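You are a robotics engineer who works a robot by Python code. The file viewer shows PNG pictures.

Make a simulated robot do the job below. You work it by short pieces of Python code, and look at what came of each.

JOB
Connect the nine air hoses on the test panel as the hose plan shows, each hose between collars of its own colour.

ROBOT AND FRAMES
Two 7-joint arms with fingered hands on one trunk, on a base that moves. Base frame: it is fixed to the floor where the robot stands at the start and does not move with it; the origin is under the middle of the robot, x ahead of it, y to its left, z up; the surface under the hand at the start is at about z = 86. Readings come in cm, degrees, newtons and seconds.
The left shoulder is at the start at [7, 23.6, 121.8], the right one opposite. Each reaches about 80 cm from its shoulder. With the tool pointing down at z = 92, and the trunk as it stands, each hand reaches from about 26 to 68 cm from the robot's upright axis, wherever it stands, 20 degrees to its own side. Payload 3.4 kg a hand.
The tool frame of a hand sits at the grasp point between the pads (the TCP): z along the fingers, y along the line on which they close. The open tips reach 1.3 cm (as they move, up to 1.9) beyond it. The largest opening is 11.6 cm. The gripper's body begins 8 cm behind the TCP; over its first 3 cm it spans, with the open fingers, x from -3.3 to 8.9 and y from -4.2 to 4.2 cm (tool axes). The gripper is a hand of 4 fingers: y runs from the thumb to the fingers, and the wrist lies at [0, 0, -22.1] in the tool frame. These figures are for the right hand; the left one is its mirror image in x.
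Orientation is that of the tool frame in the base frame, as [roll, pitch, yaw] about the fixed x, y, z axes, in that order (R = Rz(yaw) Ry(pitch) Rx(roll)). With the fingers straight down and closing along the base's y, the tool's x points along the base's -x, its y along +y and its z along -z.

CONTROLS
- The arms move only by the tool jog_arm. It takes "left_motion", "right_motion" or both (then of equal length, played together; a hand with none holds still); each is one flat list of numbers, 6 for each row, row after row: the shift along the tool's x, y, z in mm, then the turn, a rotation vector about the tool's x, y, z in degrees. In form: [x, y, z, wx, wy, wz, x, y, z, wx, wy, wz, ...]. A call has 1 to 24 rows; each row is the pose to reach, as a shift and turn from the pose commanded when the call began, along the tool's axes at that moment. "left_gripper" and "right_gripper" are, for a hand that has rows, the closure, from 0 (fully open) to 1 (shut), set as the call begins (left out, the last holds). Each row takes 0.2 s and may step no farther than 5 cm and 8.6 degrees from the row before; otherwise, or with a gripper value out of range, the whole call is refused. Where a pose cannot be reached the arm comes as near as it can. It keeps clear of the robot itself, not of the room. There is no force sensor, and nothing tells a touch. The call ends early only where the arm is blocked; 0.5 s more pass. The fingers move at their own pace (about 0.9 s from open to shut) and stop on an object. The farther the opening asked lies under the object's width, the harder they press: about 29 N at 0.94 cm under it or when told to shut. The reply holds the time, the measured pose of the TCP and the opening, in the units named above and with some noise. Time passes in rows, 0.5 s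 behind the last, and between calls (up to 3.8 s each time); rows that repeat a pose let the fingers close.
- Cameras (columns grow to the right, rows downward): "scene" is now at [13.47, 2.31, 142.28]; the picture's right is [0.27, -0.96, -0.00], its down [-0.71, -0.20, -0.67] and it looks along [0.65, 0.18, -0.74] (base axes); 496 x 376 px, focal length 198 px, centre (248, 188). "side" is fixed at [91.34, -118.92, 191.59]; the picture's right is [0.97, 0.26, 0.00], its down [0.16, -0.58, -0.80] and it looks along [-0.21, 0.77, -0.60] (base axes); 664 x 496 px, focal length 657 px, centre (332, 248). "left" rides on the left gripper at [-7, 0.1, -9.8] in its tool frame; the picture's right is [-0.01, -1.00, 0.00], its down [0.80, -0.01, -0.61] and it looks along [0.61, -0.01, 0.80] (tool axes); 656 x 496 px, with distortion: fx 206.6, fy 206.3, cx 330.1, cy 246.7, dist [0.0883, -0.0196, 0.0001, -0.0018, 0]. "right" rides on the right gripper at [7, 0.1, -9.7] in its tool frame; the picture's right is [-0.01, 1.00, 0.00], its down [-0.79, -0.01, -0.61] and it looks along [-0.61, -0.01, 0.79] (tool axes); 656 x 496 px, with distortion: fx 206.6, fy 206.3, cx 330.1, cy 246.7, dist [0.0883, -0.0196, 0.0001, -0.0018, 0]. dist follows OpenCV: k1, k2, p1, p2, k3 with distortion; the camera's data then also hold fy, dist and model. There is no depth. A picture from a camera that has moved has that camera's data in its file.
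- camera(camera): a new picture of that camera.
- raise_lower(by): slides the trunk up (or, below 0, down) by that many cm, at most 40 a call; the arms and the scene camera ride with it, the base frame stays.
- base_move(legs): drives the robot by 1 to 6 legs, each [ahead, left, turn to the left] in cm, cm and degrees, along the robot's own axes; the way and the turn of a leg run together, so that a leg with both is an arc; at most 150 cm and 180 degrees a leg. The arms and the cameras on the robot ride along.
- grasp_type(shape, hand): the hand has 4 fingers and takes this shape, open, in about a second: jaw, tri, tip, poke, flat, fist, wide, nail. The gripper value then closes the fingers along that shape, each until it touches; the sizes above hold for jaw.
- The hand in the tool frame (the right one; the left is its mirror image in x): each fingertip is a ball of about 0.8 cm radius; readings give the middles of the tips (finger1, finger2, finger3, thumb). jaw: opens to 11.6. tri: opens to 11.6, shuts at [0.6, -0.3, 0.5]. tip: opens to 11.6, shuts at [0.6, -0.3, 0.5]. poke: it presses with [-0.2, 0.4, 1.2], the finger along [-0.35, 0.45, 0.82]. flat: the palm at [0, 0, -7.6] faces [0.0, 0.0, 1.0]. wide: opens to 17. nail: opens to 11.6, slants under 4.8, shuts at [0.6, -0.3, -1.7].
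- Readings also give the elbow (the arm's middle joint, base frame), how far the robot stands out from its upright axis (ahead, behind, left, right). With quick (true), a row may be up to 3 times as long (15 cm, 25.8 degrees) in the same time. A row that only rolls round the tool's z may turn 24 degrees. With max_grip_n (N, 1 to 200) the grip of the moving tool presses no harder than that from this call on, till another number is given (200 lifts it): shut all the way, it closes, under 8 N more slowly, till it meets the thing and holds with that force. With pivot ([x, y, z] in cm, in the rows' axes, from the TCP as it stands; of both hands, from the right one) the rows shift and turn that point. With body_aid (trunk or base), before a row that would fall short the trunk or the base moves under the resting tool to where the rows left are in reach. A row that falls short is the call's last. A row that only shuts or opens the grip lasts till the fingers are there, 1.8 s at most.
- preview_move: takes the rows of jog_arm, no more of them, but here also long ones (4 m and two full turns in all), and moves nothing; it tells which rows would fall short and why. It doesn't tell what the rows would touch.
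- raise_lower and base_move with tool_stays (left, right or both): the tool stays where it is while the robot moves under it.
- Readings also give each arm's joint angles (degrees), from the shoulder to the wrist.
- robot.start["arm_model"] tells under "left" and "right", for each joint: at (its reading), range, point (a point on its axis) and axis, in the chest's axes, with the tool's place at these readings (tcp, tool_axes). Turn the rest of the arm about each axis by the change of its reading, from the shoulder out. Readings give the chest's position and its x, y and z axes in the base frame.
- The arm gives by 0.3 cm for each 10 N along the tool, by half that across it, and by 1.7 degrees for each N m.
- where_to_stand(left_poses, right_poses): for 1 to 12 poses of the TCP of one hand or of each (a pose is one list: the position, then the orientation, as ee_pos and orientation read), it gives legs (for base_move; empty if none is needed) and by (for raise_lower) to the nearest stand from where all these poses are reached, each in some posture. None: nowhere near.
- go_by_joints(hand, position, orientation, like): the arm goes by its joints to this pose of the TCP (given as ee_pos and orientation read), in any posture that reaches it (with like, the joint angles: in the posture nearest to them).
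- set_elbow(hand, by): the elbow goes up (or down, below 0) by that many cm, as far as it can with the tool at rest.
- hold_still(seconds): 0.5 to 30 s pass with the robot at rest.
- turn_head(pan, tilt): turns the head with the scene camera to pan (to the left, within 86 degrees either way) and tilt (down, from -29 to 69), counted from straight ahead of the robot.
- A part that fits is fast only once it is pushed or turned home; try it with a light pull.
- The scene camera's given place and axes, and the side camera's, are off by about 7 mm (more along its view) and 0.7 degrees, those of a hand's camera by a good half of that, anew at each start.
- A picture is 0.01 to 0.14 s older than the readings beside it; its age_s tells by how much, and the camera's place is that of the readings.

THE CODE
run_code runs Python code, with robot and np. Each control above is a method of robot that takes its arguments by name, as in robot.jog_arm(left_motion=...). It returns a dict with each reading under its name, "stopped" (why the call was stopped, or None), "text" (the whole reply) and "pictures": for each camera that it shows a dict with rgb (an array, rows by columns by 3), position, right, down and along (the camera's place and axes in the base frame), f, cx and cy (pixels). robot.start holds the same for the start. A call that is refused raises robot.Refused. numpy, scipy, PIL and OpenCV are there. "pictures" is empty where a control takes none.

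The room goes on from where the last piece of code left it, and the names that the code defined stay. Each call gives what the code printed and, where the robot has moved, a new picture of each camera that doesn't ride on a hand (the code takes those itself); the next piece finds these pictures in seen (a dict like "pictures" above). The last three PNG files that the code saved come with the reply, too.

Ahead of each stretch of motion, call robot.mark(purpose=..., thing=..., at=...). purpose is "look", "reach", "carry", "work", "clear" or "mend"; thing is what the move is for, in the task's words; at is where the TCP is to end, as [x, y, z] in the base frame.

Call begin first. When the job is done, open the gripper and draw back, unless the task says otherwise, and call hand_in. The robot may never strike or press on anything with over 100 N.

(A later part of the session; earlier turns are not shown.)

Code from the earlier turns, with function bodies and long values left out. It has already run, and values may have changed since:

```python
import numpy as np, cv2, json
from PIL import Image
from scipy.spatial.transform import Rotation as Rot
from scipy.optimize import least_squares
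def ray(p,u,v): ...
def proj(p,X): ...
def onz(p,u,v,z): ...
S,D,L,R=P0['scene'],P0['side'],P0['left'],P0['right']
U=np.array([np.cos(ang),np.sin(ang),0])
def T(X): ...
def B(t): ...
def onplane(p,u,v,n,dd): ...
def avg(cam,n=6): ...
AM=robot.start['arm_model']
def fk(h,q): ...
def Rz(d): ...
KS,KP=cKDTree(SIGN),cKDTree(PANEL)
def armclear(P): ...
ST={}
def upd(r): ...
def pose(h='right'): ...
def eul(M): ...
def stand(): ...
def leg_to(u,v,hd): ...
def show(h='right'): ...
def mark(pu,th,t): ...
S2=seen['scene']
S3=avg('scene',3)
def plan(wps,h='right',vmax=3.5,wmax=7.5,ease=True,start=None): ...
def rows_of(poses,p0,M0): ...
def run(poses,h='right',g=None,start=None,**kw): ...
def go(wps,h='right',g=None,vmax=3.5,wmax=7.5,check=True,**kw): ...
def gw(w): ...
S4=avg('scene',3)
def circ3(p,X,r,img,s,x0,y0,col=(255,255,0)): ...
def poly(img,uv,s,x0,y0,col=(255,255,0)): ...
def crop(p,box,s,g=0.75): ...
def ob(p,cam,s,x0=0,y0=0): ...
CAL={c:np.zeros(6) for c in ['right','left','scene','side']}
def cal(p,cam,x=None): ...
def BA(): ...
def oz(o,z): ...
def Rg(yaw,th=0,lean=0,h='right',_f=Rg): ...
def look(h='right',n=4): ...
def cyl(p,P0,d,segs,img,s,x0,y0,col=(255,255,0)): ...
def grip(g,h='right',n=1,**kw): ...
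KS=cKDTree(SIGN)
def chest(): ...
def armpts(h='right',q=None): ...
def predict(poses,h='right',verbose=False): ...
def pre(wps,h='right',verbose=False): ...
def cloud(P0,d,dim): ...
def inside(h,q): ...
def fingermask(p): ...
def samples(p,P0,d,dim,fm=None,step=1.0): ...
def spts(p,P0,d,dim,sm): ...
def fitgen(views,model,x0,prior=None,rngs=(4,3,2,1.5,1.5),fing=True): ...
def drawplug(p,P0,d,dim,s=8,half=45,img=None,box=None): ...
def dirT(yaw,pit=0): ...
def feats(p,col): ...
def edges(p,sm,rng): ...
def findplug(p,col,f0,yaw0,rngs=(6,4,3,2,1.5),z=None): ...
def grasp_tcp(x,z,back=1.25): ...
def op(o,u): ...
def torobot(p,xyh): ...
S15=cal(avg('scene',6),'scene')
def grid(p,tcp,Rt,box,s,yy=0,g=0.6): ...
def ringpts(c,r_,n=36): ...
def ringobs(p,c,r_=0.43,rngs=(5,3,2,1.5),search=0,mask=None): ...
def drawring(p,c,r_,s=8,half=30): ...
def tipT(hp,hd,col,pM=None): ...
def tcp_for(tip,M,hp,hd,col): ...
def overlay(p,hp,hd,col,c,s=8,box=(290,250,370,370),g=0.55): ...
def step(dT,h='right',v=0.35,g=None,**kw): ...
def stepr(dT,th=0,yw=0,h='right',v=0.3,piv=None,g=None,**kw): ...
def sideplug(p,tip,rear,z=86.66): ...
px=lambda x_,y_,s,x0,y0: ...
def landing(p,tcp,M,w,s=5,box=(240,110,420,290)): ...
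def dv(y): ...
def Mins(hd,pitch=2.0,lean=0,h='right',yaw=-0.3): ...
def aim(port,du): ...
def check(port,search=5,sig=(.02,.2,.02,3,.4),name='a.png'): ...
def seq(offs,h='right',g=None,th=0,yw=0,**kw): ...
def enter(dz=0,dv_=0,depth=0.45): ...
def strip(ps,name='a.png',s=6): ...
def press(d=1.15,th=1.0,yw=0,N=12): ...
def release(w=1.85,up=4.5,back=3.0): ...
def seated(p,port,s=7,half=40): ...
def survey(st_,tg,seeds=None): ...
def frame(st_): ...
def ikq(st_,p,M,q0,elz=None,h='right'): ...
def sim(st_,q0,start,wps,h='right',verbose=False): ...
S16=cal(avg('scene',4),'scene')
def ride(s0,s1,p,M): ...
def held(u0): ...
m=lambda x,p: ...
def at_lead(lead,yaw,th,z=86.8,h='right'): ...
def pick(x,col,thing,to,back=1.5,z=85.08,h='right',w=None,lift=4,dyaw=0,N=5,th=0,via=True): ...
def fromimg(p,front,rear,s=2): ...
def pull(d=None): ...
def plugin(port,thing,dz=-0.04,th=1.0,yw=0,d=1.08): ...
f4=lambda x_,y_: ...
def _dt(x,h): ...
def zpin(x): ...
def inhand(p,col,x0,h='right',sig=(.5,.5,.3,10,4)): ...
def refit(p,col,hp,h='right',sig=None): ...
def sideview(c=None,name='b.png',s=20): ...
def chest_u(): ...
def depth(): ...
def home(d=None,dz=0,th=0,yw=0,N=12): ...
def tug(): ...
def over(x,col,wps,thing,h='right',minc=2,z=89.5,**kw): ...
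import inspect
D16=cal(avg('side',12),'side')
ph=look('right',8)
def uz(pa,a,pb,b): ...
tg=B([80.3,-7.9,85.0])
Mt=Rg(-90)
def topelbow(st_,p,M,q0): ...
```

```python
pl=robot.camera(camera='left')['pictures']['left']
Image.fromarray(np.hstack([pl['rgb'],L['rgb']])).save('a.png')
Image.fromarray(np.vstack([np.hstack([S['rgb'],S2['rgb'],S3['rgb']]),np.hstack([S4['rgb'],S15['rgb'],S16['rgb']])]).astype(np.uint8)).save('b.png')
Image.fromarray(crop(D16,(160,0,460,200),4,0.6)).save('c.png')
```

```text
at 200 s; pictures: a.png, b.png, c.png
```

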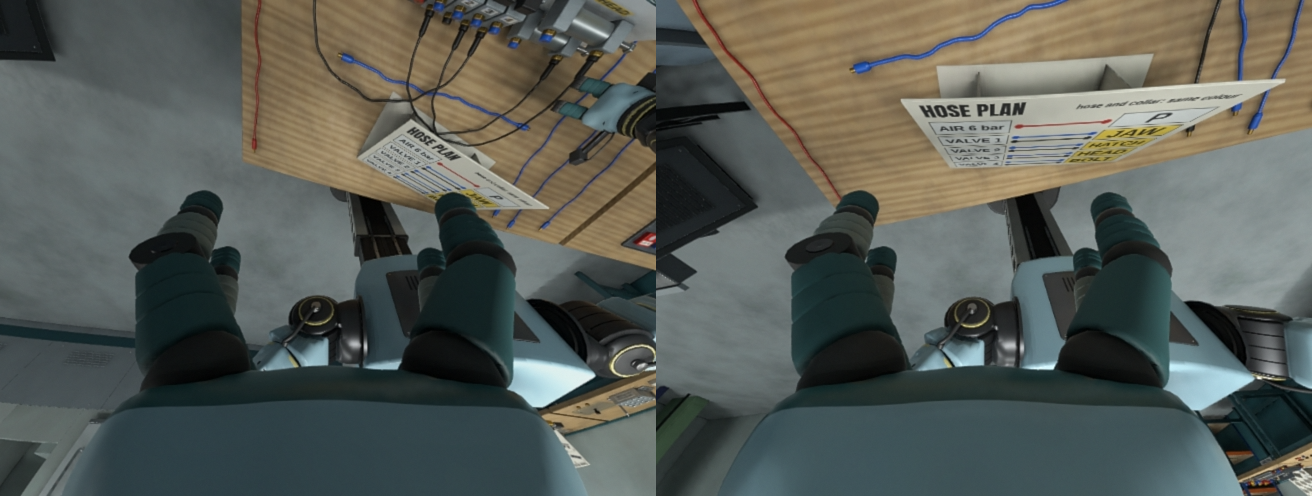

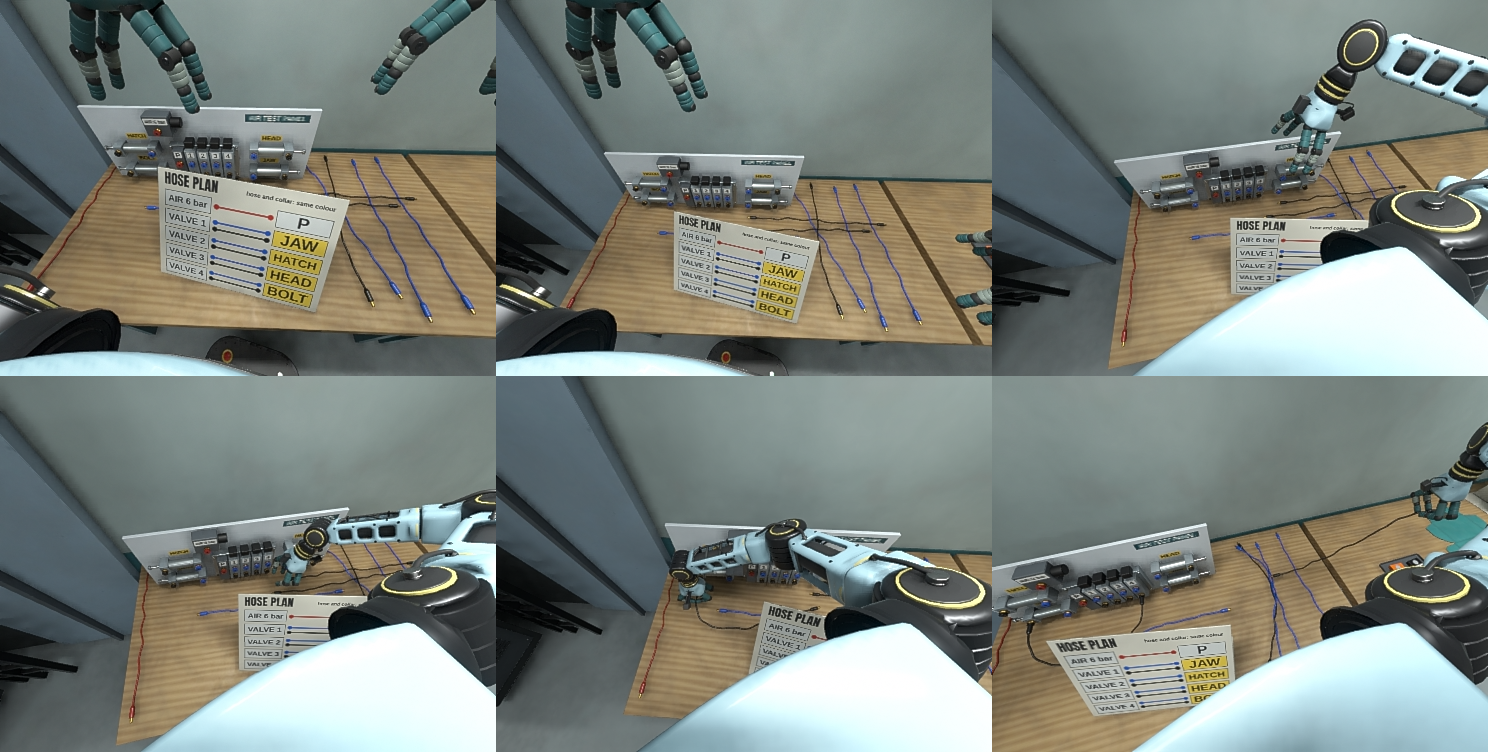

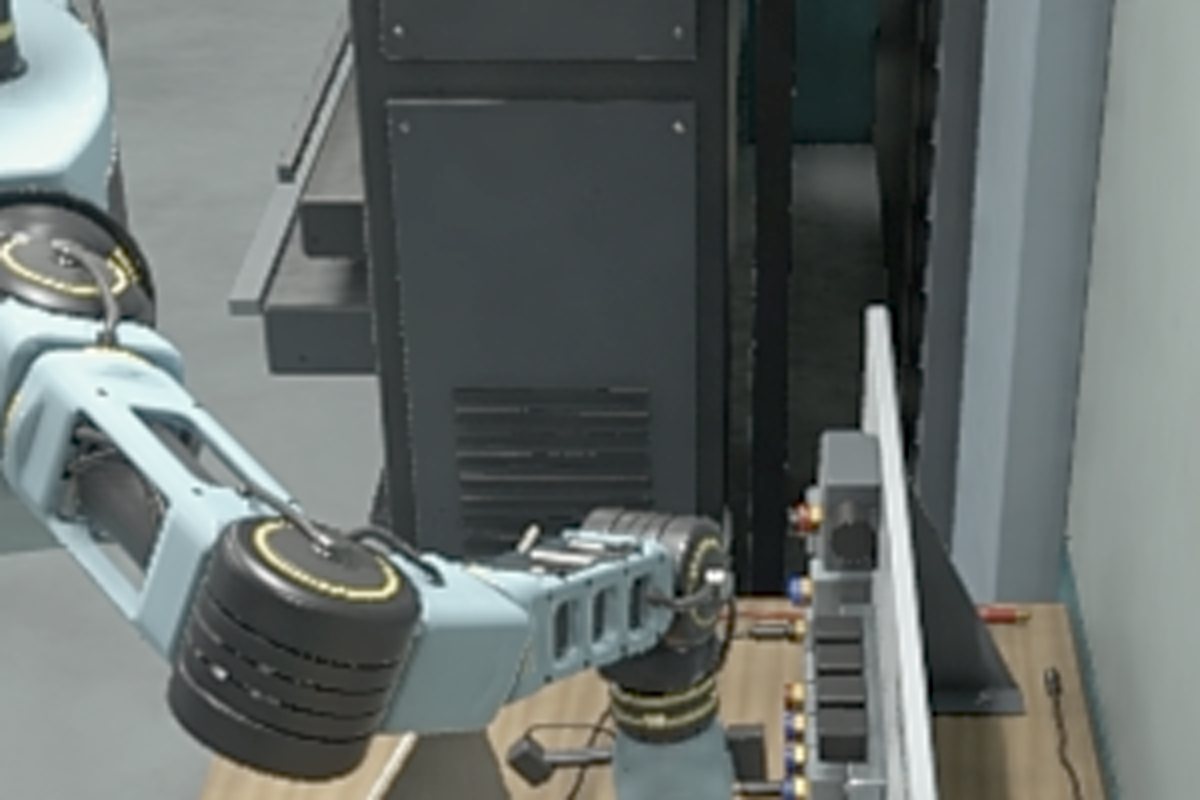

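```python
Lc=pl
for n,xy in dict(cab=(55,60)).items(): print(n,T(onz(pl,*xy,0)))
for n,xy,z in [('gus_tip',(1010,690),86.5),('foot',(1020,715),86.2),('plug_front',(1052,668),86.7),('plug_rear',(1054,697),86.7),('red_tip',(1028,615),86.7),('red_rear',(975,613),86.7)]:
    print(n,T(onz(D16,*px(*xy,4,160,0),z)).round(1))
def dbox(P,lo,hi):
    d=np.maximum(np.array(lo)-P,P-np.array(hi)); return np.linalg.norm(np.maximum(d,0),axis=-1)+np.minimum(d.max(-1),0)
from scipy.spatial import cKDTree
gp=np.array([[u,v,z] for v in(-15.3,45.5) for u in np.arange(71.5,83.1,0.4) for z in np.arange(86,109,0.4) if z<=108.7-(u-71.5)*(108.7-86.5)/11.4]); KG=cKDTree(gp)
def obst(P): return dict(panel=np.minimum(dbox(P,[70,-21.7,80],[71.5,51.9,114.9]),dbox(P,[64,-19,80],[70,50,113])),gus=KG.query(P)[0]-0.2,wall=88.5-P[:,0],sign=KS.query(P)[0])
def body(P,tcp,Rt_):
    "spheres of the arm in table frame; Rt_ tool axes in table frame"
    pts=[np.linspace(P[1],P[3],8),np.linspace(P[3],P[5],16)]; rad=[np.linspace(5.5,6,8),np.r_[6.5,6,5.5,5,4.6,4.3,np.full(9,4.0),4.5]]
    loc=[[0,0,z] for z in(-19,-17,-15,-13)]+[[x,y,z] for x in(-1.3,1.3) for y in(-2.2,2.2) for z in(-11,-9)]+[[7.3,0,-10],[5,0,-10.5]]
    pts.append(tcp+np.array(loc)@Rt_.T); rad.append(np.r_[np.full(4,3.2),np.full(8,2.1),1.8,1.0]); return np.vstack(pts),np.concatenate(rad)
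def clr(st_,q):
    c,Rc=frame(st_); p,Rm,P=fk('right',q); P=T(P@Rc.T+c); tcp=T(Rc@p+c); Rt_=T((Rc@Rm).T).T
    S_,r_=body(P,tcp,Rt_); return {k:(d-r_) for k,d in obst(S_).items()},tcp,Rt_,P
from scipy.optimize import minimize
lo,hi=np.array(AM['right']['range']).T
def umax(hd): t=np.radians(hd); return 20.3-1.0-(-5.5*np.cos(t)+10.2*abs(np.sin(t)))
def opt(uc,z,x0,vc=None,zmin=131,tilt=3,yaw=-90):
    def parts(x): return clr((umax(x[8]),x[7],x[8],x[9]),x[:7])
    def cons(x):
        cl,tcp,Rt_,P=parts(x); return np.r_[np.concatenate([cl['panel'],cl['gus']])-x[10],cl['wall']-0.7,cl['sign']-2,np.sin(np.radians(tilt))-abs(Rt_[1,2])]
    def eq(x):
        cl,tcp,Rt_,P=parts(x); return np.r_[tcp[0]-uc,tcp[2]-z,10*Rt_[0,0],10*Rt_[2,1],[] if vc is None else tcp[1]-vc]
    s=minimize(lambda x:-x[10],x0,method='SLSQP',bounds=list(zip(lo+4,hi-4))+[(-32,25),(10,75),(zmin,142),(-5,5)],constraints=[dict(type='ineq',fun=cons),dict(type='eq',fun=eq)],options=dict(maxiter=60,eps=1e-3))
    cl,tcp,Rt_,P=parts(s.x); print(s.success,s.x.round(1),'u',round(umax(s.x[8]),1),'tcp',tcp.round(1),'z',Rt_[:,2].round(2),'el',P[3].round(0),{k:round(v.min(),1) for k,v in cl.items()}); return s.x
for uc in (80.4,82.3):
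    for hd in (35,60):
        opt(uc,87.3,np.r_[85,60,-140,65,120,-38,30,8,hd,134,-1],vc=-7.9)
```

```text
cab [ 13.85 182.83   0.  ]
gus_tip [82.3 44.3 86.5]
foot [82.8 41.  86.2]
plug_front [85.9 47.5 86.7]
plug_rear [85.6 42.9 86.7]
red_tip [84.8 56.3 86.7]
red_rear [80.4 56.6 86.7]
False [  72.9   62.6 -143.    58.4  134.9  -31.4   27.2   -1.6   53.3  140.6    0.4] u 14.4 tcp [80.4 -7.9 87.3] z [ 0.  0. -1.] el [ 64. -14. 134.] {'panel': np.float64(0.4), 'gus': np.float64(3.8), 'wall': np.float64(3.6), 'sign': np.float64(21.1)}
True [  72.7   62.7 -143.    58.3  135.3  -31.3   26.8   -1.6   53.4  140.6    0.4] u 14.4 tcp [80.4 -7.9 87.3] z [-0.  0. -1.] el [ 64. -14. 134.] {'panel': np.float64(0.4), 'gus': np.float64(3.8), 'wall': np.float64(3.6), 'sign': np.float64(21.1)}
True [  74.8   61.6 -143.    55.1  136.5  -35.2   24.6   -1.4   52.3  139.     1.3] u 14.6 tcp [82.3 -7.9 87.3] z [-0.  0. -1.] el [ 64. -14. 133.] {'panel': np.float64(1.3), 'gus': np.float64(4.1), 'wall': np.float64(1.7), 'sign': np.float64(19.6)}
True [  74.8   61.6 -143.    55.1  136.5  -35.2   24.6   -1.4   52.3  139.     1.3] u 14.6 tcp [82.3 -7.9 87.3] z [ 0.  0. -1.] el [ 64. -14. 133.] {'panel': np.float64(1.3), 'gus': np.float64(4.1), 'wall': np.float64(1.7), 'sign': np.float64(19.6)}
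at 200 s; pictures: none, as the robot has not moved
```

```python
mark('look','floor beside the table, on the way to the black hose behind the panel',T(pose('right')[0]))
upd(robot.turn_head(pan=40,tilt=45))
SL=cal(avg('scene',8),'scene')
Image.fromarray(crop(SL,(0,0,496,376),3,0.6)).save('a.png')
print(T(onplane(D16,*px(1068,540,4,160,0),U,88.5)), T(SL['position']))
```

```text
[88.5  63.33 90.06] [ 22.84  13.36 161.33]
at 201 s; pictures: scene, side, a.png
```

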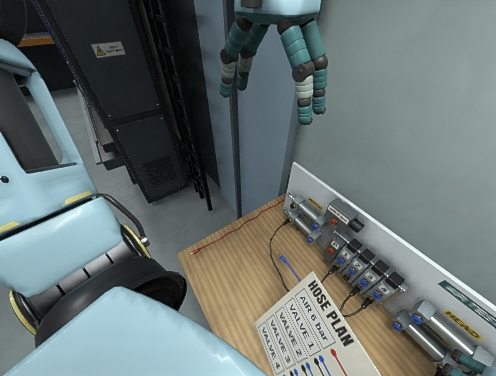

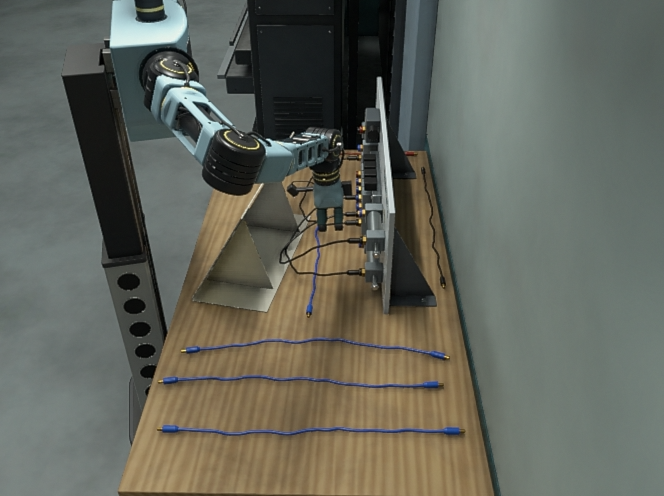

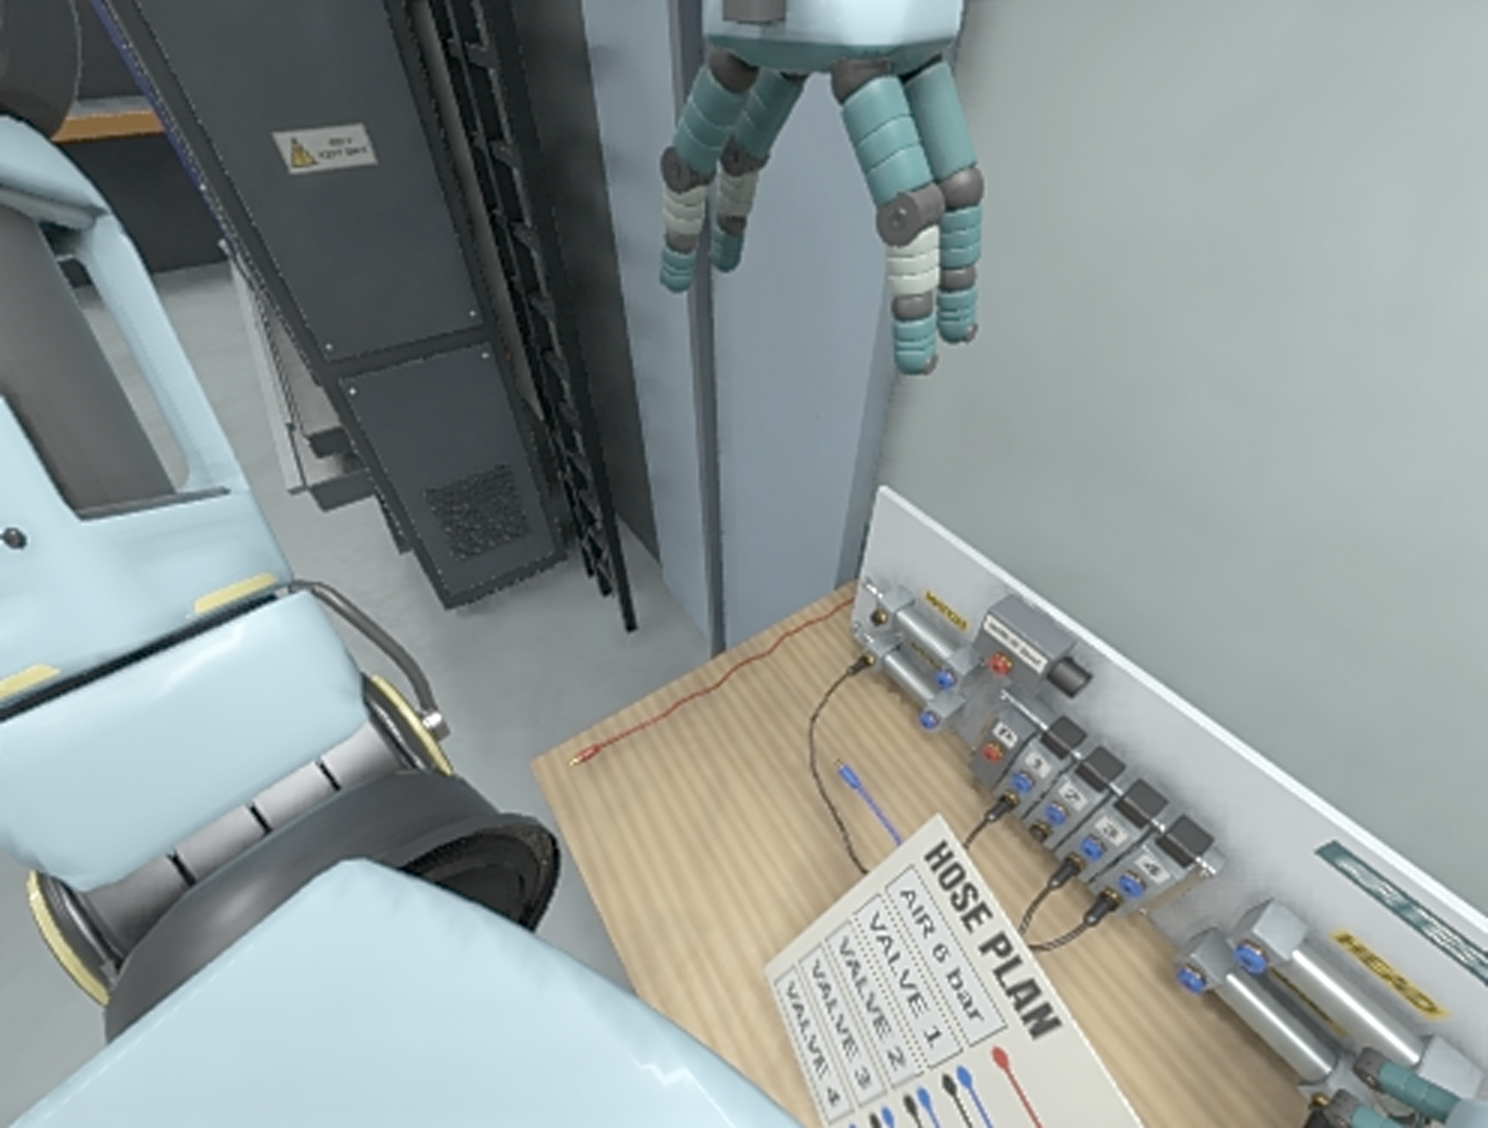

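```python
for n,xy in dict(fl_far=(666,585),fl_mid=(708,638),ladder=(632,629),ladder2=(606,595),cab1=(447,608),cab2=(565,558),tray=(405,552),wallfoot=(655,560)).items():
    print(n,T(onz(SL,*px(*xy,3,0,0),0)).round(1))
def tri2(pa,a,pb,b):
    oa,da=[T(x) for x in ray(pa,*a)]; ob,db=[T(x) for x in ray(pb,*b)]
    s=np.linalg.solve(np.c_[da[:2],-db[:2]],(ob-oa)[:2]); return (oa+s[0]*da)[:2].round(1)
for a in [(712,640),(724,640),(838,580),(858,575)]:
    print(a,[tri2(SL,px(*a,3,0,0),D16,px(x,y,4,160,0)) for x,y in [(915,450),(955,450),(1010,450),(1074,450)]])
```

```text
fl_far [ 84.4 151.1   0. ]
fl_mid [ 83.8 121.6   0. ]
ladder [ 64.6 139.9   0. ]
ladder2 [ 64.1 159.3   0. ]
cab1 [ 15.3 186.1   0. ]
cab2 [ 59.6 185.6   0. ]
tray [ 10.2 224.4   0. ]
wallfoot [ 87.4 164.8   0. ]
(712, 640) [array([ 78.9, 110.6]), array([ 83.8, 119. ]), array([ 91.1, 131.6]), array([100.5, 148. ])]
(724, 640) [array([ 78.3, 102.5]), array([ 83., 110.]), array([ 89.9, 121.1]), array([ 98.7, 135.4])]
(838, 580) [array([74.9, 60.1]), array([78.5, 63.3]), array([83.6, 67.9]), array([89.8, 73.4])]
(858, 575) [array([74.6, 55.9]), array([78. , 58.7]), array([82.9, 62.7]), array([88.9, 67.6])]
at 201 s; pictures: none, as the robot has not moved
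```

```python
def circle(st_,p,M,q0,n=9):
    "postures round the elbow circle"
    out=[]; c,Rc=frame(st_)
    q,e,P=ikq(st_,p,M,q0)
    for elz in np.arange(st_[3]-24,st_[3]+12,3.):
        q,e,P=ikq(st_,p,M,q,elz)
        if e<0.3 and abs(P[3][2]-elz)<1.5:
            cl=clr(st_,q)[0]; out.append((q.copy(),P[3],{k:round(float(v.min()),1) for k,v in cl.items()}))
    return out
for st_ in [(42,82,0,139),(45,88,20,139),(48,91,35,139),(45,88,20,130),(48,91,35,130)]:
    print(st_,'shoulder',T(fk('right',np.zeros(7))[2]@frame(st_)[1].T+frame(st_)[0])[1].round(0))
    for nm,p in (('grasp',[80.2,34.5,85.0]),('drag',[80.2,27,87.3])):
        for q,el,cl in circle(st_,B(p),Rg(90),np.array([30,70,-90,60,90,-50,130.]))[::2]: print('  ',nm,q.round(0),el.round(0),cl)
print(T(np.array(ST['left_ee_pos'])),ST['left_elbow'],ST['left_joint angles'])
```

```text
(42, 82, 0, 139) shoulder [ 49.  58. 139.]
   grasp [  3.  28.  11.  69.  27. -79. 161.] [ 53.  45. 115.] {'panel': -6.1, 'gus': 3.1, 'wall': 3.8, 'sign': 19.2}
   drag [ 16.  21.  36.  58.   7. -83. 139.] [ 58.  47. 116.] {'panel': -4.2, 'gus': 5.2, 'wall': 3.8, 'sign': 22.2}
   drag [  9.  48.  -9.  57.  52. -71. 161.] [ 54.  38. 121.] {'panel': -3.9, 'gus': 10.8, 'wall': 3.8, 'sign': 14.7}
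   drag [ 26.  64. -56.  57.  82. -55. 168.] [ 57.  35. 127.] {'panel': -3.1, 'gus': 13.1, 'wall': 3.8, 'sign': 16.1}
   drag [  74.   61. -137.   58.  127.  -36.  161.] [ 63.  35. 133.] {'panel': -0.3, 'gus': 14.0, 'wall': 3.8, 'sign': 23.1}
(45, 88, 20, 139) shoulder [ 59.  68. 139.]
   grasp [-17.  22.  56.  69.  27. -80. 140.] [ 59.  54. 115.] {'panel': -5.3, 'gus': -0.9, 'wall': 3.8, 'sign': 28.9}
   grasp [-35.  38.  34.  69.  55. -66. 156.] [ 56.  48. 121.] {'panel': -4.7, 'gus': 3.0, 'wall': 3.8, 'sign': 23.5}
   grasp [-47.  56.  17.  69.  77. -50. 164.] [ 59.  43. 127.] {'panel': -3.8, 'gus': 5.6, 'wall': 3.8, 'sign': 23.2}
   grasp [-50.  78. -12.  69. 112. -30. 162.] [ 66.  42. 133.] {'panel': -0.1, 'gus': 7.4, 'wall': 3.8, 'sign': 28.4}
   drag [-10.  34.  65.  50.  23. -79. 128.] [ 63.  51. 118.] {'panel': -4.4, 'gus': 3.2, 'wall': 3.8, 'sign': 27.0}
   drag [-33.  50.  31.  50.  69. -63. 143.] [ 60.  45. 124.] {'panel': -3.1, 'gus': 8.4, 'wall': 3.8, 'sign': 23.6}
   drag [-43.  69.  -1.  50. 110. -46. 143.] [ 64.  42. 130.] {'panel': -0.5, 'gus': 11.3, 'wall': 3.8, 'sign': 25.7}
(48, 91, 35, 139) shoulder [ 67.  75. 139.]
   grasp [-16.  21.  97.  57.  14. -79. 115.] [ 68.  61. 116.] {'panel': -3.4, 'gus': 0.2, 'wall': 3.8, 'sign': 32.1}
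   grasp [-44.  26.  61.  56.  56. -66. 135.] [ 63.  55. 121.] {'panel': -4.4, 'gus': 1.1, 'wall': 3.8, 'sign': 30.5}
   grasp [-61.  38.  36.  56.  88. -49. 142.] [ 64.  51. 127.] {'panel': -2.1, 'gus': 4.1, 'wall': 3.8, 'sign': 29.9}
   drag [-36.  57. -34.   8. 164. -55. 106.] [ 73.  53. 124.] {'panel': 1.6, 'gus': 7.0, 'wall': 3.9, 'sign': 29.6}
(45, 88, 20, 130) shoulder [ 59.  68. 130.]
   grasp [ 140.  147. -129.   88.   50.  -84.  157.] [ 53.  48. 112.] {'panel': -6.3, 'gus': 1.8, 'wall': 3.8, 'sign': 21.9}
   grasp [ 124.  136. -135.   88.   65.  -71.  166.] [ 53.  44. 118.] {'panel': -4.8, 'gus': 3.9, 'wall': 3.8, 'sign': 18.7}
   grasp [ 107.  124. -137.   88.   80.  -57.  170.] [ 56.  41. 124.] {'panel': -4.4, 'gus': 5.5, 'wall': 3.8, 'sign': 19.1}
   grasp [  77.  111. -128.   88.  100.  -40.  170.] [ 61.  41. 130.] {'panel': -2.3, 'gus': 6.9, 'wall': 3.8, 'sign': 23.7}
   grasp [-21. 107. -61.  88. 162. -19. 136.] [ 72.  44. 135.] {'panel': 2.1, 'gus': 7.4, 'wall': 3.8, 'sign': 31.3}
   drag [ 163.  147. -111.   71.   27.  -95.  133.] [ 61.  50. 109.] {'panel': -7.2, 'gus': 0.9, 'wall': 3.8, 'sign': 25.8}
   drag [ 139.  137. -125.   71.   57.  -82.  147.] [ 56.  45. 115.] {'panel': -4.9, 'gus': 6.1, 'wall': 3.8, 'sign': 20.2}
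   drag [ 120.  126. -132.   71.   78.  -69.  153.] [ 56.  42. 121.] {'panel': -4.7, 'gus': 9.0, 'wall': 3.8, 'sign': 18.8}
   drag [  96.  115. -134.   71.  101.  -54.  153.] [ 59.  41. 127.] {'panel': -2.4, 'gus': 11.0, 'wall': 3.8, 'sign': 21.4}
   drag [ 26. 102. -97.  71. 147. -36. 136.] [ 67.  42. 133.] {'panel': 0.9, 'gus': 12.4, 'wall': 3.8, 'sign': 27.4}
(48, 91, 35, 130) shoulder [ 67.  75. 130.]
   grasp [ 101.  146. -129.   77.   87.  -57.  150.] [ 60.  50. 124.] {'panel': -3.9, 'gus': 3.2, 'wall': 3.8, 'sign': 27.2}
   grasp [  83.  132. -140.   77.  115.  -39.  145.] [ 65.  48. 130.] {'panel': -1.0, 'gus': 5.6, 'wall': 3.8, 'sign': 29.7}
   drag [150. 146. -80.  53.  25. -90. 116.] [ 68.  55. 112.] {'panel': -5.4, 'gus': -1.7, 'wall': 3.8, 'sign': 29.2}
   drag [ 123.  145. -109.   53.   68.  -76.  130.] [ 64.  51. 118.] {'panel': -4.2, 'gus': 3.1, 'wall': 3.8, 'sign': 27.1}
   drag [ 103.  136. -129.   53.  101.  -60.  132.] [ 65.  49. 124.] {'panel': -2.1, 'gus': 7.0, 'wall': 3.8, 'sign': 27.2}
[ 41.49  34.97 150.74] [2.66, 47.38, 162.32] [-6.6, 143.8, 44.3, 94.0, -31.3, 105.6, -51.1]
at 201 s; pictures: none, as the robot has not moved
```

```python
D16=cal(avg('side',12),'side')
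def drawpts(p,P,im,box,s,col=(255,0,255)):
    for q in proj(p,P): cv2.circle(im,tuple(((q-box[:2]+0.5)*s).astype(int).tolist()),3,col,-1)
c,Rc=frame(stand())
box=np.array((40,20,260,400)); im=crop(D16,box,3,0.5).copy()
P=np.array([[x,y,z] for x in(-5.5,) for y in(-10.2,10.2) for z in np.arange(60,135,3.)]); P=P@Rc.T+[c[0],c[1],0]; drawpts(D16,P,im,box,3)
drawpts(D16,B(np.array([[20.3,v,86] for v in np.arange(-40,57,4.)])),im,box,3,(0,255,0))
Image.fromarray(im).save('a.png')
box=np.array((220,110,400,250)); im=crop(D16,box,7,0.6).copy(); A=armpts()
drawpts(D16,B(np.linspace(A[3],A[5],11)),im,box,7)
drawpts(D16,B(np.array([[u,v,114.9] for u in(70,71.5) for v in np.arange(-21.7,52,6.)])),im,box,7,(0,255,0))
Image.fromarray(im).save('b.png')
pl=robot.camera(camera='left')['pictures']['left']; print([k for k in pl], CAL.keys())
box=np.array((290,150,450,300)); im=crop(pl,box,6,0.5).copy(); drawpts(pl,P,im,box,6); drawpts(pl,B(np.array([[20.3,v,86] for v in np.arange(-40,57,4.)])),im,box,6,(0,255,0)); Image.fromarray(im).save('c.png')
```

```text
['position', 'right', 'down', 'along', 'f', 'cx', 'cy', 'fy', 'dist', 'model', 'age_s', 'rgb'] dict_keys(['right', 'left', 'scene', 'side'])
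at 201 s; pictures: a.png, b.png, c.png
```

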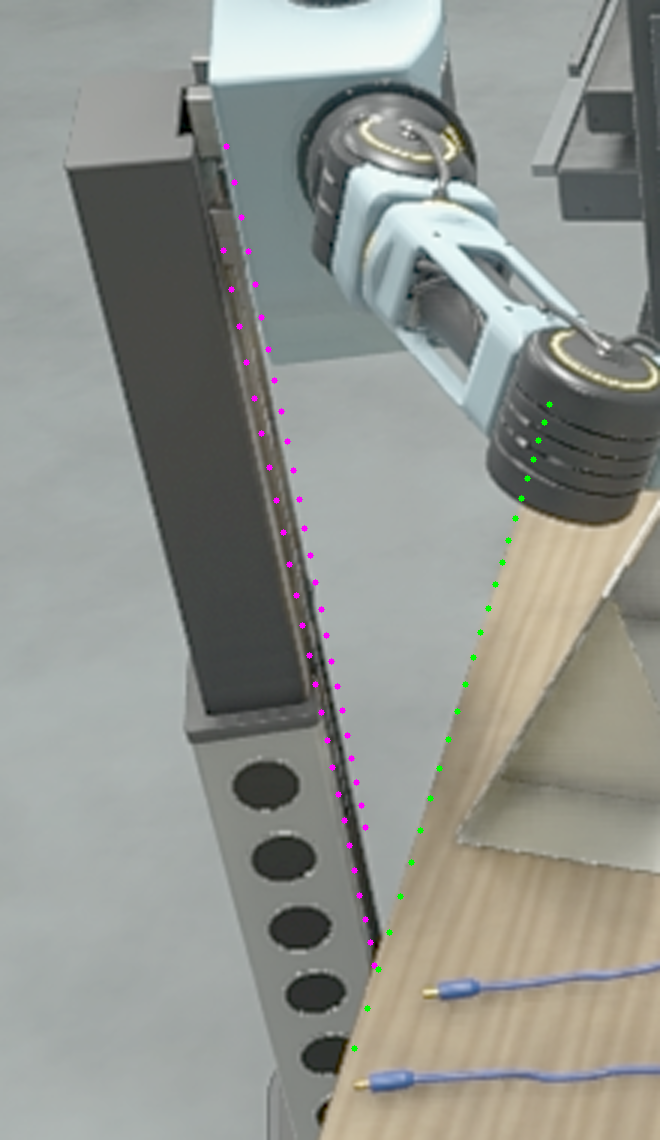

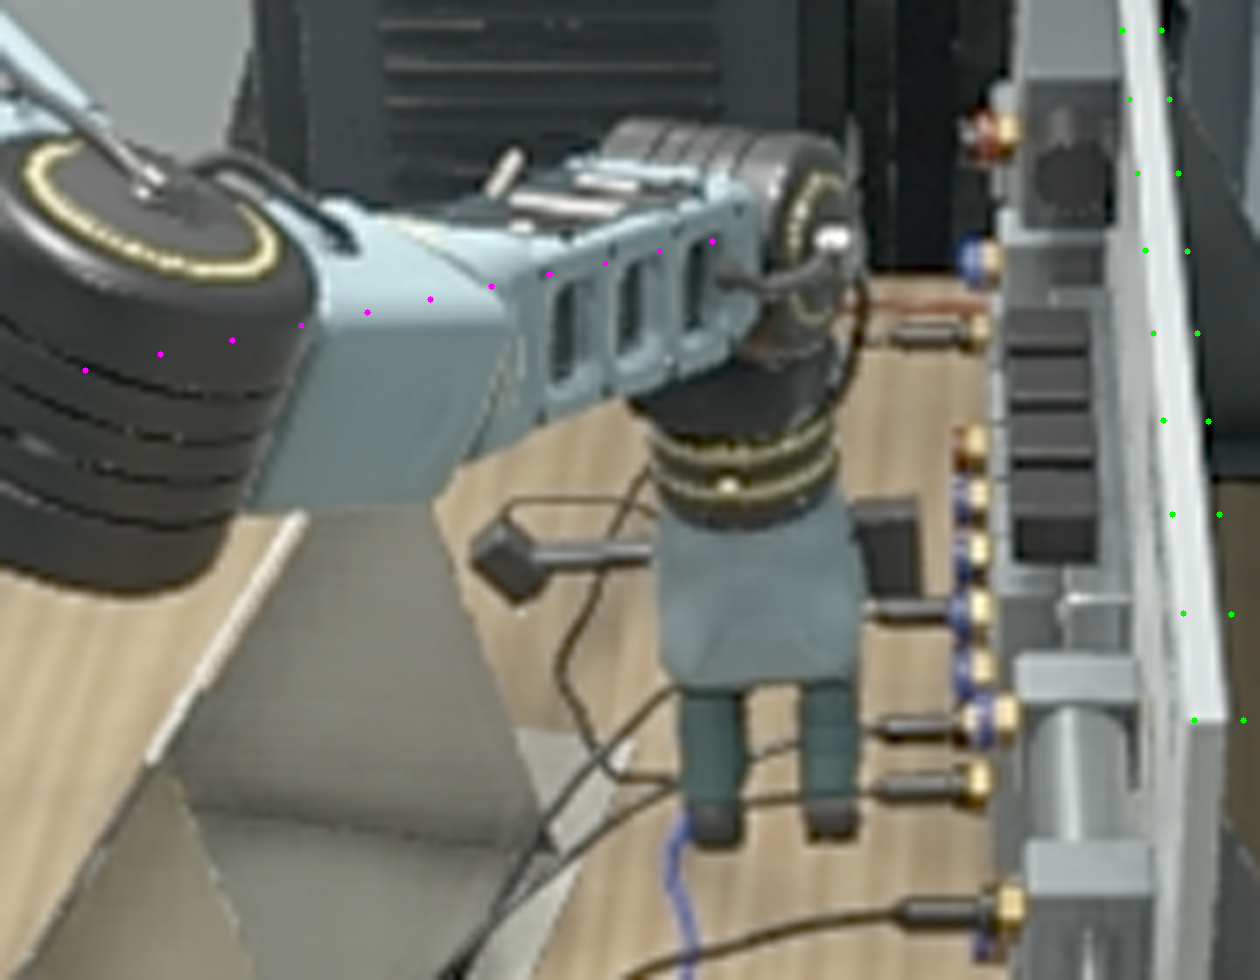

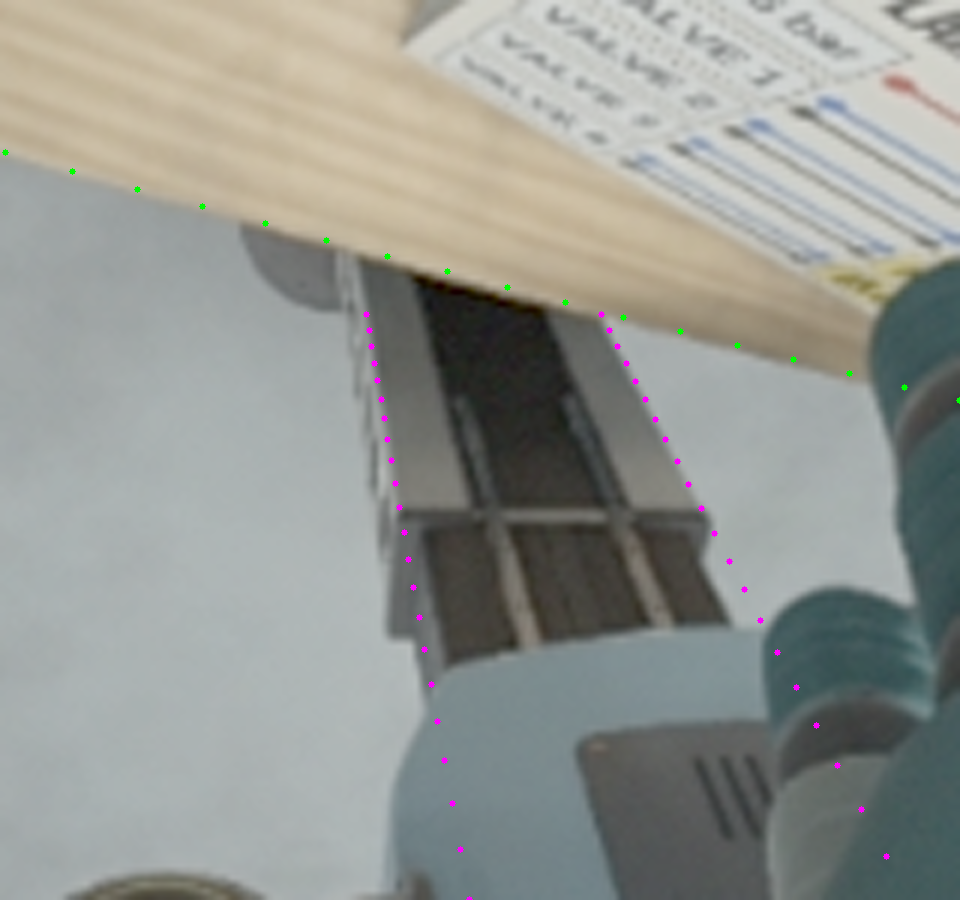

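```python
def obst(P): return dict(panel=np.minimum(dbox(P,[69.8,-21.7,80],[71.2,51.9,114.9]),dbox(P,[64,-19,80],[70,50,113])),gus=KG.query(P)[0]-0.2,wall=88.5-P[:,0],sign=KS.query(P)[0])
def umax(hd): t=np.radians(hd); return 20.3-1.5-(-5.5*np.cos(t)+10.2*abs(np.sin(t)))
def opt2(uc,vc,z,hd,zc,j3):
    def parts(x): return clr((umax(hd),x[7],hd,zc),x[:7])
    def cons(x):
        cl,tcp,Rt_,P=parts(x); return np.r_[cl['panel']-x[8]]
    def eq(x):
        cl,tcp,Rt_,P=parts(x); return np.r_[tcp-[uc,vc,z],10*Rt_[0,0],10*Rt_[2,1],10*Rt_[1,2]]
    b=list(zip(lo+4,hi-4)); b[2]=(j3,140)
    s=minimize(lambda x:-x[8],np.r_[74,61,j3,55,136,-35,25,-1,0],method='SLSQP',bounds=b+[(-32,25),(-5,5)],constraints=[dict(type='ineq',fun=cons),dict(type='eq',fun=eq)],options=dict(maxiter=60,eps=1e-3))
    cl,tcp,Rt_,P=parts(s.x); print(hd,s.success,s.x.round(1),'u',round(umax(hd),1),'el',P[3].round(0),{k:round(float(v.min()),1) for k,v in cl.items()}); return s.x
for hd in (35,45,55):
    for j3 in(-135,-110): x_=opt2(81.2,-7.9,87.3,hd,139.4,j3)
def trace(st_,q,wps,start):
    for i,(p,M) in enumerate(plan([(B(p),M) for p,M in wps],'right',start=start)):
        q,e,P=ikq(st_,p,M,q); cl=clr(st_,q)[0]
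        if i%2==0: print(T(p).round(0),q.round(0),round(e,1),P[3].round(0),{k:round(float(v.min()),1) for k,v in cl.items()})
    return q
x_=opt2(81.2,-7.9,87.3,48,139.4,-135); stA=(umax(48),x_[7],48,139.4)
trace(stA,x_[:7],[([80.2,-7.9,100],Rg(-90)),([78.5,-7.9,121],Rg(-90))],(B([81.2,-7.9,87.3]),Rg(-90)))
```

```text
35 True [  74.2   45.3 -135.    53.7  121.2  -39.6   33.2    2.1    0.3] u 17.5 el [ 63. -17. 132.] {'panel': 0.3, 'gus': 3.9, 'wall': 2.8, 'sign': 19.3}
35 True [  61.4   56.7 -110.    55.2  103.8  -45.3   30.7    7.8   -0.6] u 17.5 el [ 61. -17. 130.] {'panel': -0.6, 'gus': 3.9, 'wall': 2.8, 'sign': 18.3}
45 True [  73.1   55.1 -135.    55.8  123.5  -37.7   33.1   -1.     0.6] u 15.5 el [ 63. -17. 132.] {'panel': 0.6, 'gus': 3.9, 'wall': 2.8, 'sign': 19.7}
45 True [  58.1   65.4 -110.    57.   109.   -42.2   30.7    4.5   -0. ] u 15.5 el [ 62. -16. 131.] {'panel': -0.0, 'gus': 3.9, 'wall': 2.8, 'sign': 18.8}
55 True [  70.2   64.9 -135.    55.9  129.8  -35.8   28.8   -3.3    0.7] u 13.6 el [ 63. -15. 133.] {'panel': 0.7, 'gus': 3.9, 'wall': 2.8, 'sign': 19.8}
55 True [  55.6   69.  -110.    56.1  114.   -40.8   33.3   -2.8    0.2] u 13.6 el [ 62. -17. 132.] {'panel': 0.2, 'gus': 3.9, 'wall': 2.8, 'sign': 19.2}
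48 True [  72.5   58.  -135.    56.   124.9  -37.2   32.3   -1.8    0.7] u 14.9 el [ 63. -16. 133.] {'panel': 0.7, 'gus': 3.9, 'wall': 2.8, 'sign': 19.8}
[81. -8. 89.] [  78.   61. -137.   61.  121.  -38.   36.] 0.0 [ 64. -17. 134.] {'panel': 1.6, 'gus': 4.1, 'wall': 2.9, 'sign': 20.3}
[81. -8. 95.] [  94.   71. -142.   75.  107.  -45.   45.] 0.0 [ 63. -21. 138.] {'panel': 4.7, 'gus': 5.0, 'wall': 3.4, 'sign': 21.2}
[ 80.  -8. 101.] [ 108.   81. -140.   86.   96.  -58.   50.] 0.0 [ 61. -26. 139.] {'panel': 4.6, 'gus': 6.7, 'wall': 3.9, 'sign': 21.3}
[ 80.  -8. 108.] [ 116.   90. -133.   93.   89.  -73.   51.] 0.0 [ 59. -29. 139.] {'panel': 4.3, 'gus': 9.6, 'wall': 4.4, 'sign': 21.2}
[ 79.  -8. 114.] [ 122.   94. -126.   97.   87.  -86.   52.] 0.0 [ 58. -30. 138.] {'panel': 7.8, 'gus': 14.4, 'wall': 4.9, 'sign': 21.2}
[ 79.  -8. 120.] [ 127.   95. -120.   99.   88.  -97.   53.] 0.0 [ 58. -30. 138.] {'panel': 12.7, 'gus': 19.5, 'wall': 5.4, 'sign': 21.2}
at 201 s; pictures: none, as the robot has not moved
```

```python
mark('reach','black hose behind the panel (for V2-HATCH)',[81.2,-7.9,87.3])
wps=[([58,-12.5,114],Rg(-10)),([65,-10.5,121.5],Rg(-50)),([76,-8,121],Rg(-90))]
w=pre(wps); print(w)
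if w[0].min()>2 and w[2]<0.3:
    r=go(wps); show('right')
    print(leg_to(14.6,-1.8,48))
    r=upd(robot.base_move(legs=[leg_to(14.6,-1.8,48)],tool_stays='right')); print(r['text'][:300]); show('right')
    upd(robot.turn_head(pan=-50,tilt=45))
    pl=robot.camera(camera='left')['pictures']['left']; c,Rc=frame(stand())
    P=np.array([[x,y,z] for x in(-5.5,) for y in(-10.2,10.2) for z in (83,86,90)]); P=P@Rc.T+[c[0],c[1],0]; print(T(P).round(1))
    box=np.array((290,150,450,300)); im=crop(pl,box,6,0.5).copy(); drawpts(pl,P,im,box,6); drawpts(pl,B(np.array([[20.3,v,86] for v in np.arange(-40,57,4.)])),im,box,6,(0,255,0)); Image.fromarray(im).save('c.png')
```

```text
(array([17.12, 15.39]), array([ 90.,  42., -84.,  68.,  88., -96.,  41.]), np.float64(0.0))
t 205.0 right tcp(T) [ 75.69  -7.95 120.79] w 1.85 q [ 90.  43. -84.  70.  88. -96.  42.] el [ 51. -26. 140.] stand [ 13.    5.7  14.8 139.6]
[-2.570900246663041, -7.347729890776209, 33.169999999999995]
time_s: 210.4
left_ee_pos: [12.28, 42.31, 150.76]
left_orientation: [-180.0, 0.0, -117.8]
left_width: 11.6
left_shape: jaw
left_fingertips: [[-1.95, 6.63, 0.46], [1.87, 6.57, 0.48], [1.89, -6.65, 0.51], [-1.99, -6.59, 0.51]]
left_joint angles: [-6.7, 144.1, 44.3, 93.5, -31.2, 105.9, -51.3]
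left_elbo
t 210.4 right tcp(T) [ 75.82  -8.24 120.7 ] w 1.85 q [ 86.  97. -80. 106.  92. -96.  57.] el [ 57. -32. 140.] stand [ 14.4  -2.   47.9 139.3]
[[ 18.3 -12.9  83. ]
 [ 18.3 -12.9  86. ]
 [ 18.3 -12.9  90. ]
 [  3.2   0.8  83. ]
 [  3.2   0.8  86. ]
 [  3.2   0.8  90. ]]
at 212 s; pictures: scene, side, c.png
```

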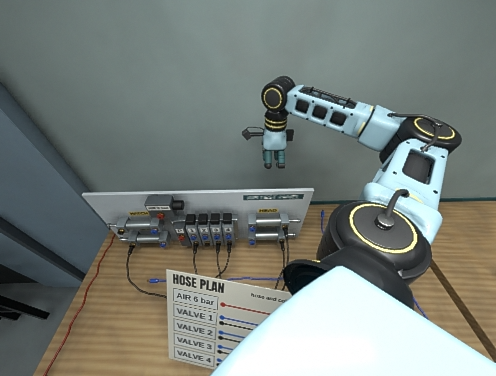

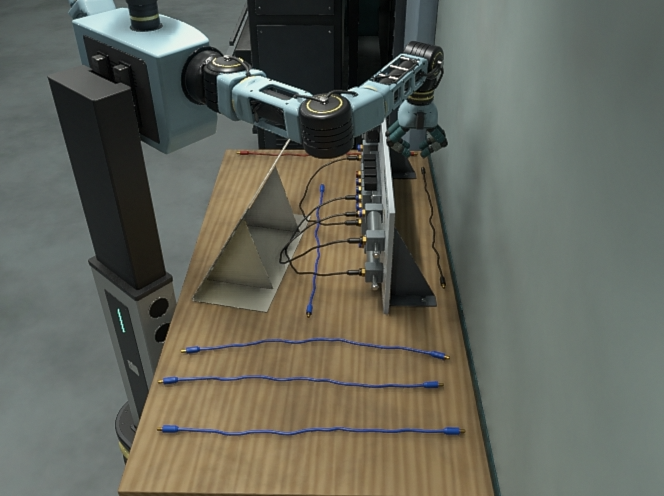

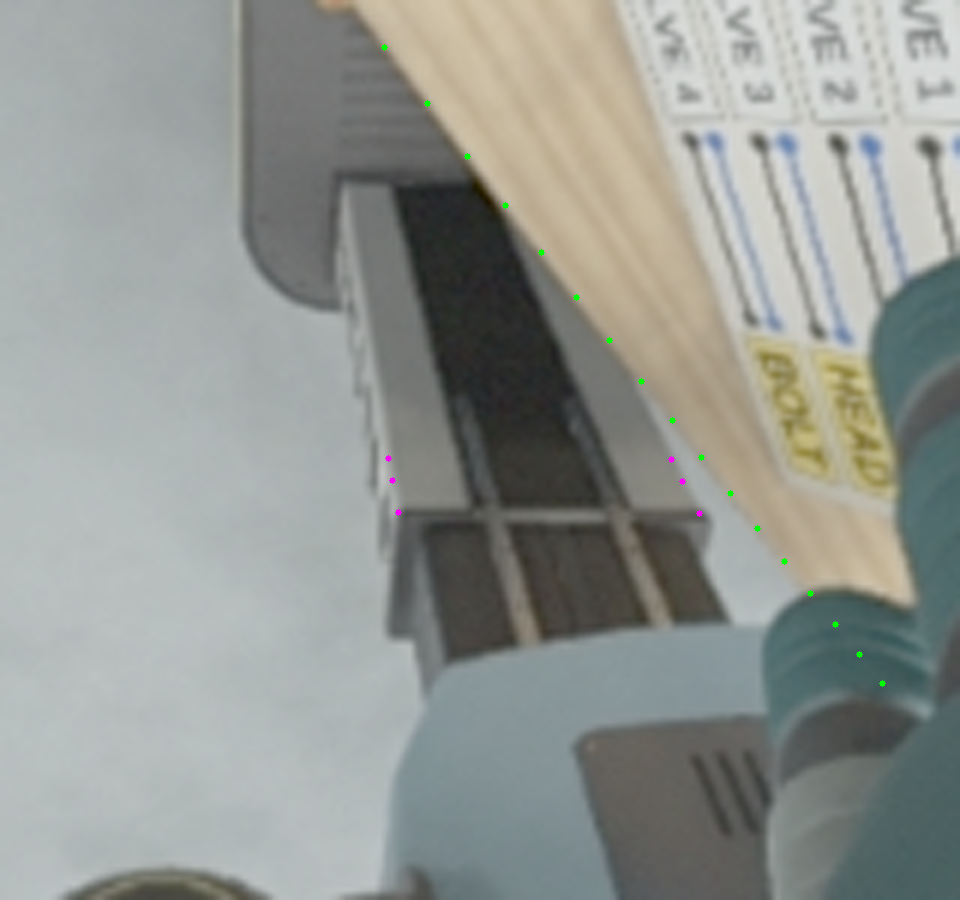

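```python
upd(robot.grasp_type(shape='jaw',hand='right')); show('right'); print(ST['right_fingertips'])
p=look('right',6); Pk=p
box=np.array((180,60,520,400)); im=crop(p,box,3,0.55).copy()
drawpts(p,B(np.array([[71.2,v,114.9] for v in np.arange(-21.7,10,2.)]+[[71.2,v,86] for v in np.arange(-21.7,10,2.)]+[[88.5,v,87.8] for v in np.arange(-30,10,3.)]+[[85.21,-11.15,86.66],[85.35,-8.15,86.66]])),im,box,3); Image.fromarray(im).save('a.png')
q=trace(stand(),np.array(ST['right_joint angles']),[([79.8,-7.9,114],Rg(-90)),([80.4,-7.9,100],Rg(-90)),([81.2,-7.9,87.3],Rg(-90))],pose('right')); print(q.round(0),{k:round(float(v.min()),1) for k,v in clr(stand(),q)[0].items()})
```

```text
t 213.4 right tcp(T) [ 75.82  -8.23 120.68] w 11.52 q [ 86.  97. -80. 106.  92. -96.  57.] el [ 57. -32. 140.] stand [ 14.4  -2.   47.9 139.3]
[[1.88, 6.47, 0.46], [-1.95, 6.49, 0.54], [-1.89, -6.49, 0.46], [1.9, -6.51, 0.53]]
[ 77.  -8. 119.] [ 85.  95. -82. 102.  91. -93.  54.] 0.0 [ 57. -31. 140.] {'panel': 11.7, 'gus': 18.7, 'wall': 6.9, 'sign': 21.3}
[ 80.  -8. 114.] [ 81.  91. -87.  94.  90. -84.  51.] 0.0 [ 58. -29. 139.] {'panel': 8.1, 'gus': 14.5, 'wall': 4.2, 'sign': 21.2}
[ 80.  -8. 108.] [ 75.  88. -92.  90.  89. -74.  50.] 0.0 [ 59. -28. 138.] {'panel': 4.8, 'gus': 9.7, 'wall': 3.8, 'sign': 21.1}
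[ 80.  -8. 101.] [ 69.  82. -96.  83.  90. -63.  49.] 0.0 [ 60. -26. 137.] {'panel': 4.9, 'gus': 6.7, 'wall': 3.6, 'sign': 20.8}
[81. -8. 94.] [ 62.  74. -99.  72.  94. -54.  45.] 0.0 [ 61. -23. 134.] {'panel': 3.7, 'gus': 4.9, 'wall': 3.3, 'sign': 20.1}
[81. -8. 89.] [ 55.  65. -99.  58. 100. -48.  39.] 0.0 [ 62. -20. 131.] {'panel': 0.2, 'gus': 4.0, 'wall': 2.9, 'sign': 18.8}
[ 53.  62. -98.  54. 102. -47.  37.] {'panel': -0.6, 'gus': 3.9, 'wall': 2.8, 'sign': 18.3}
at 213 s; pictures: scene, side, a.png
```

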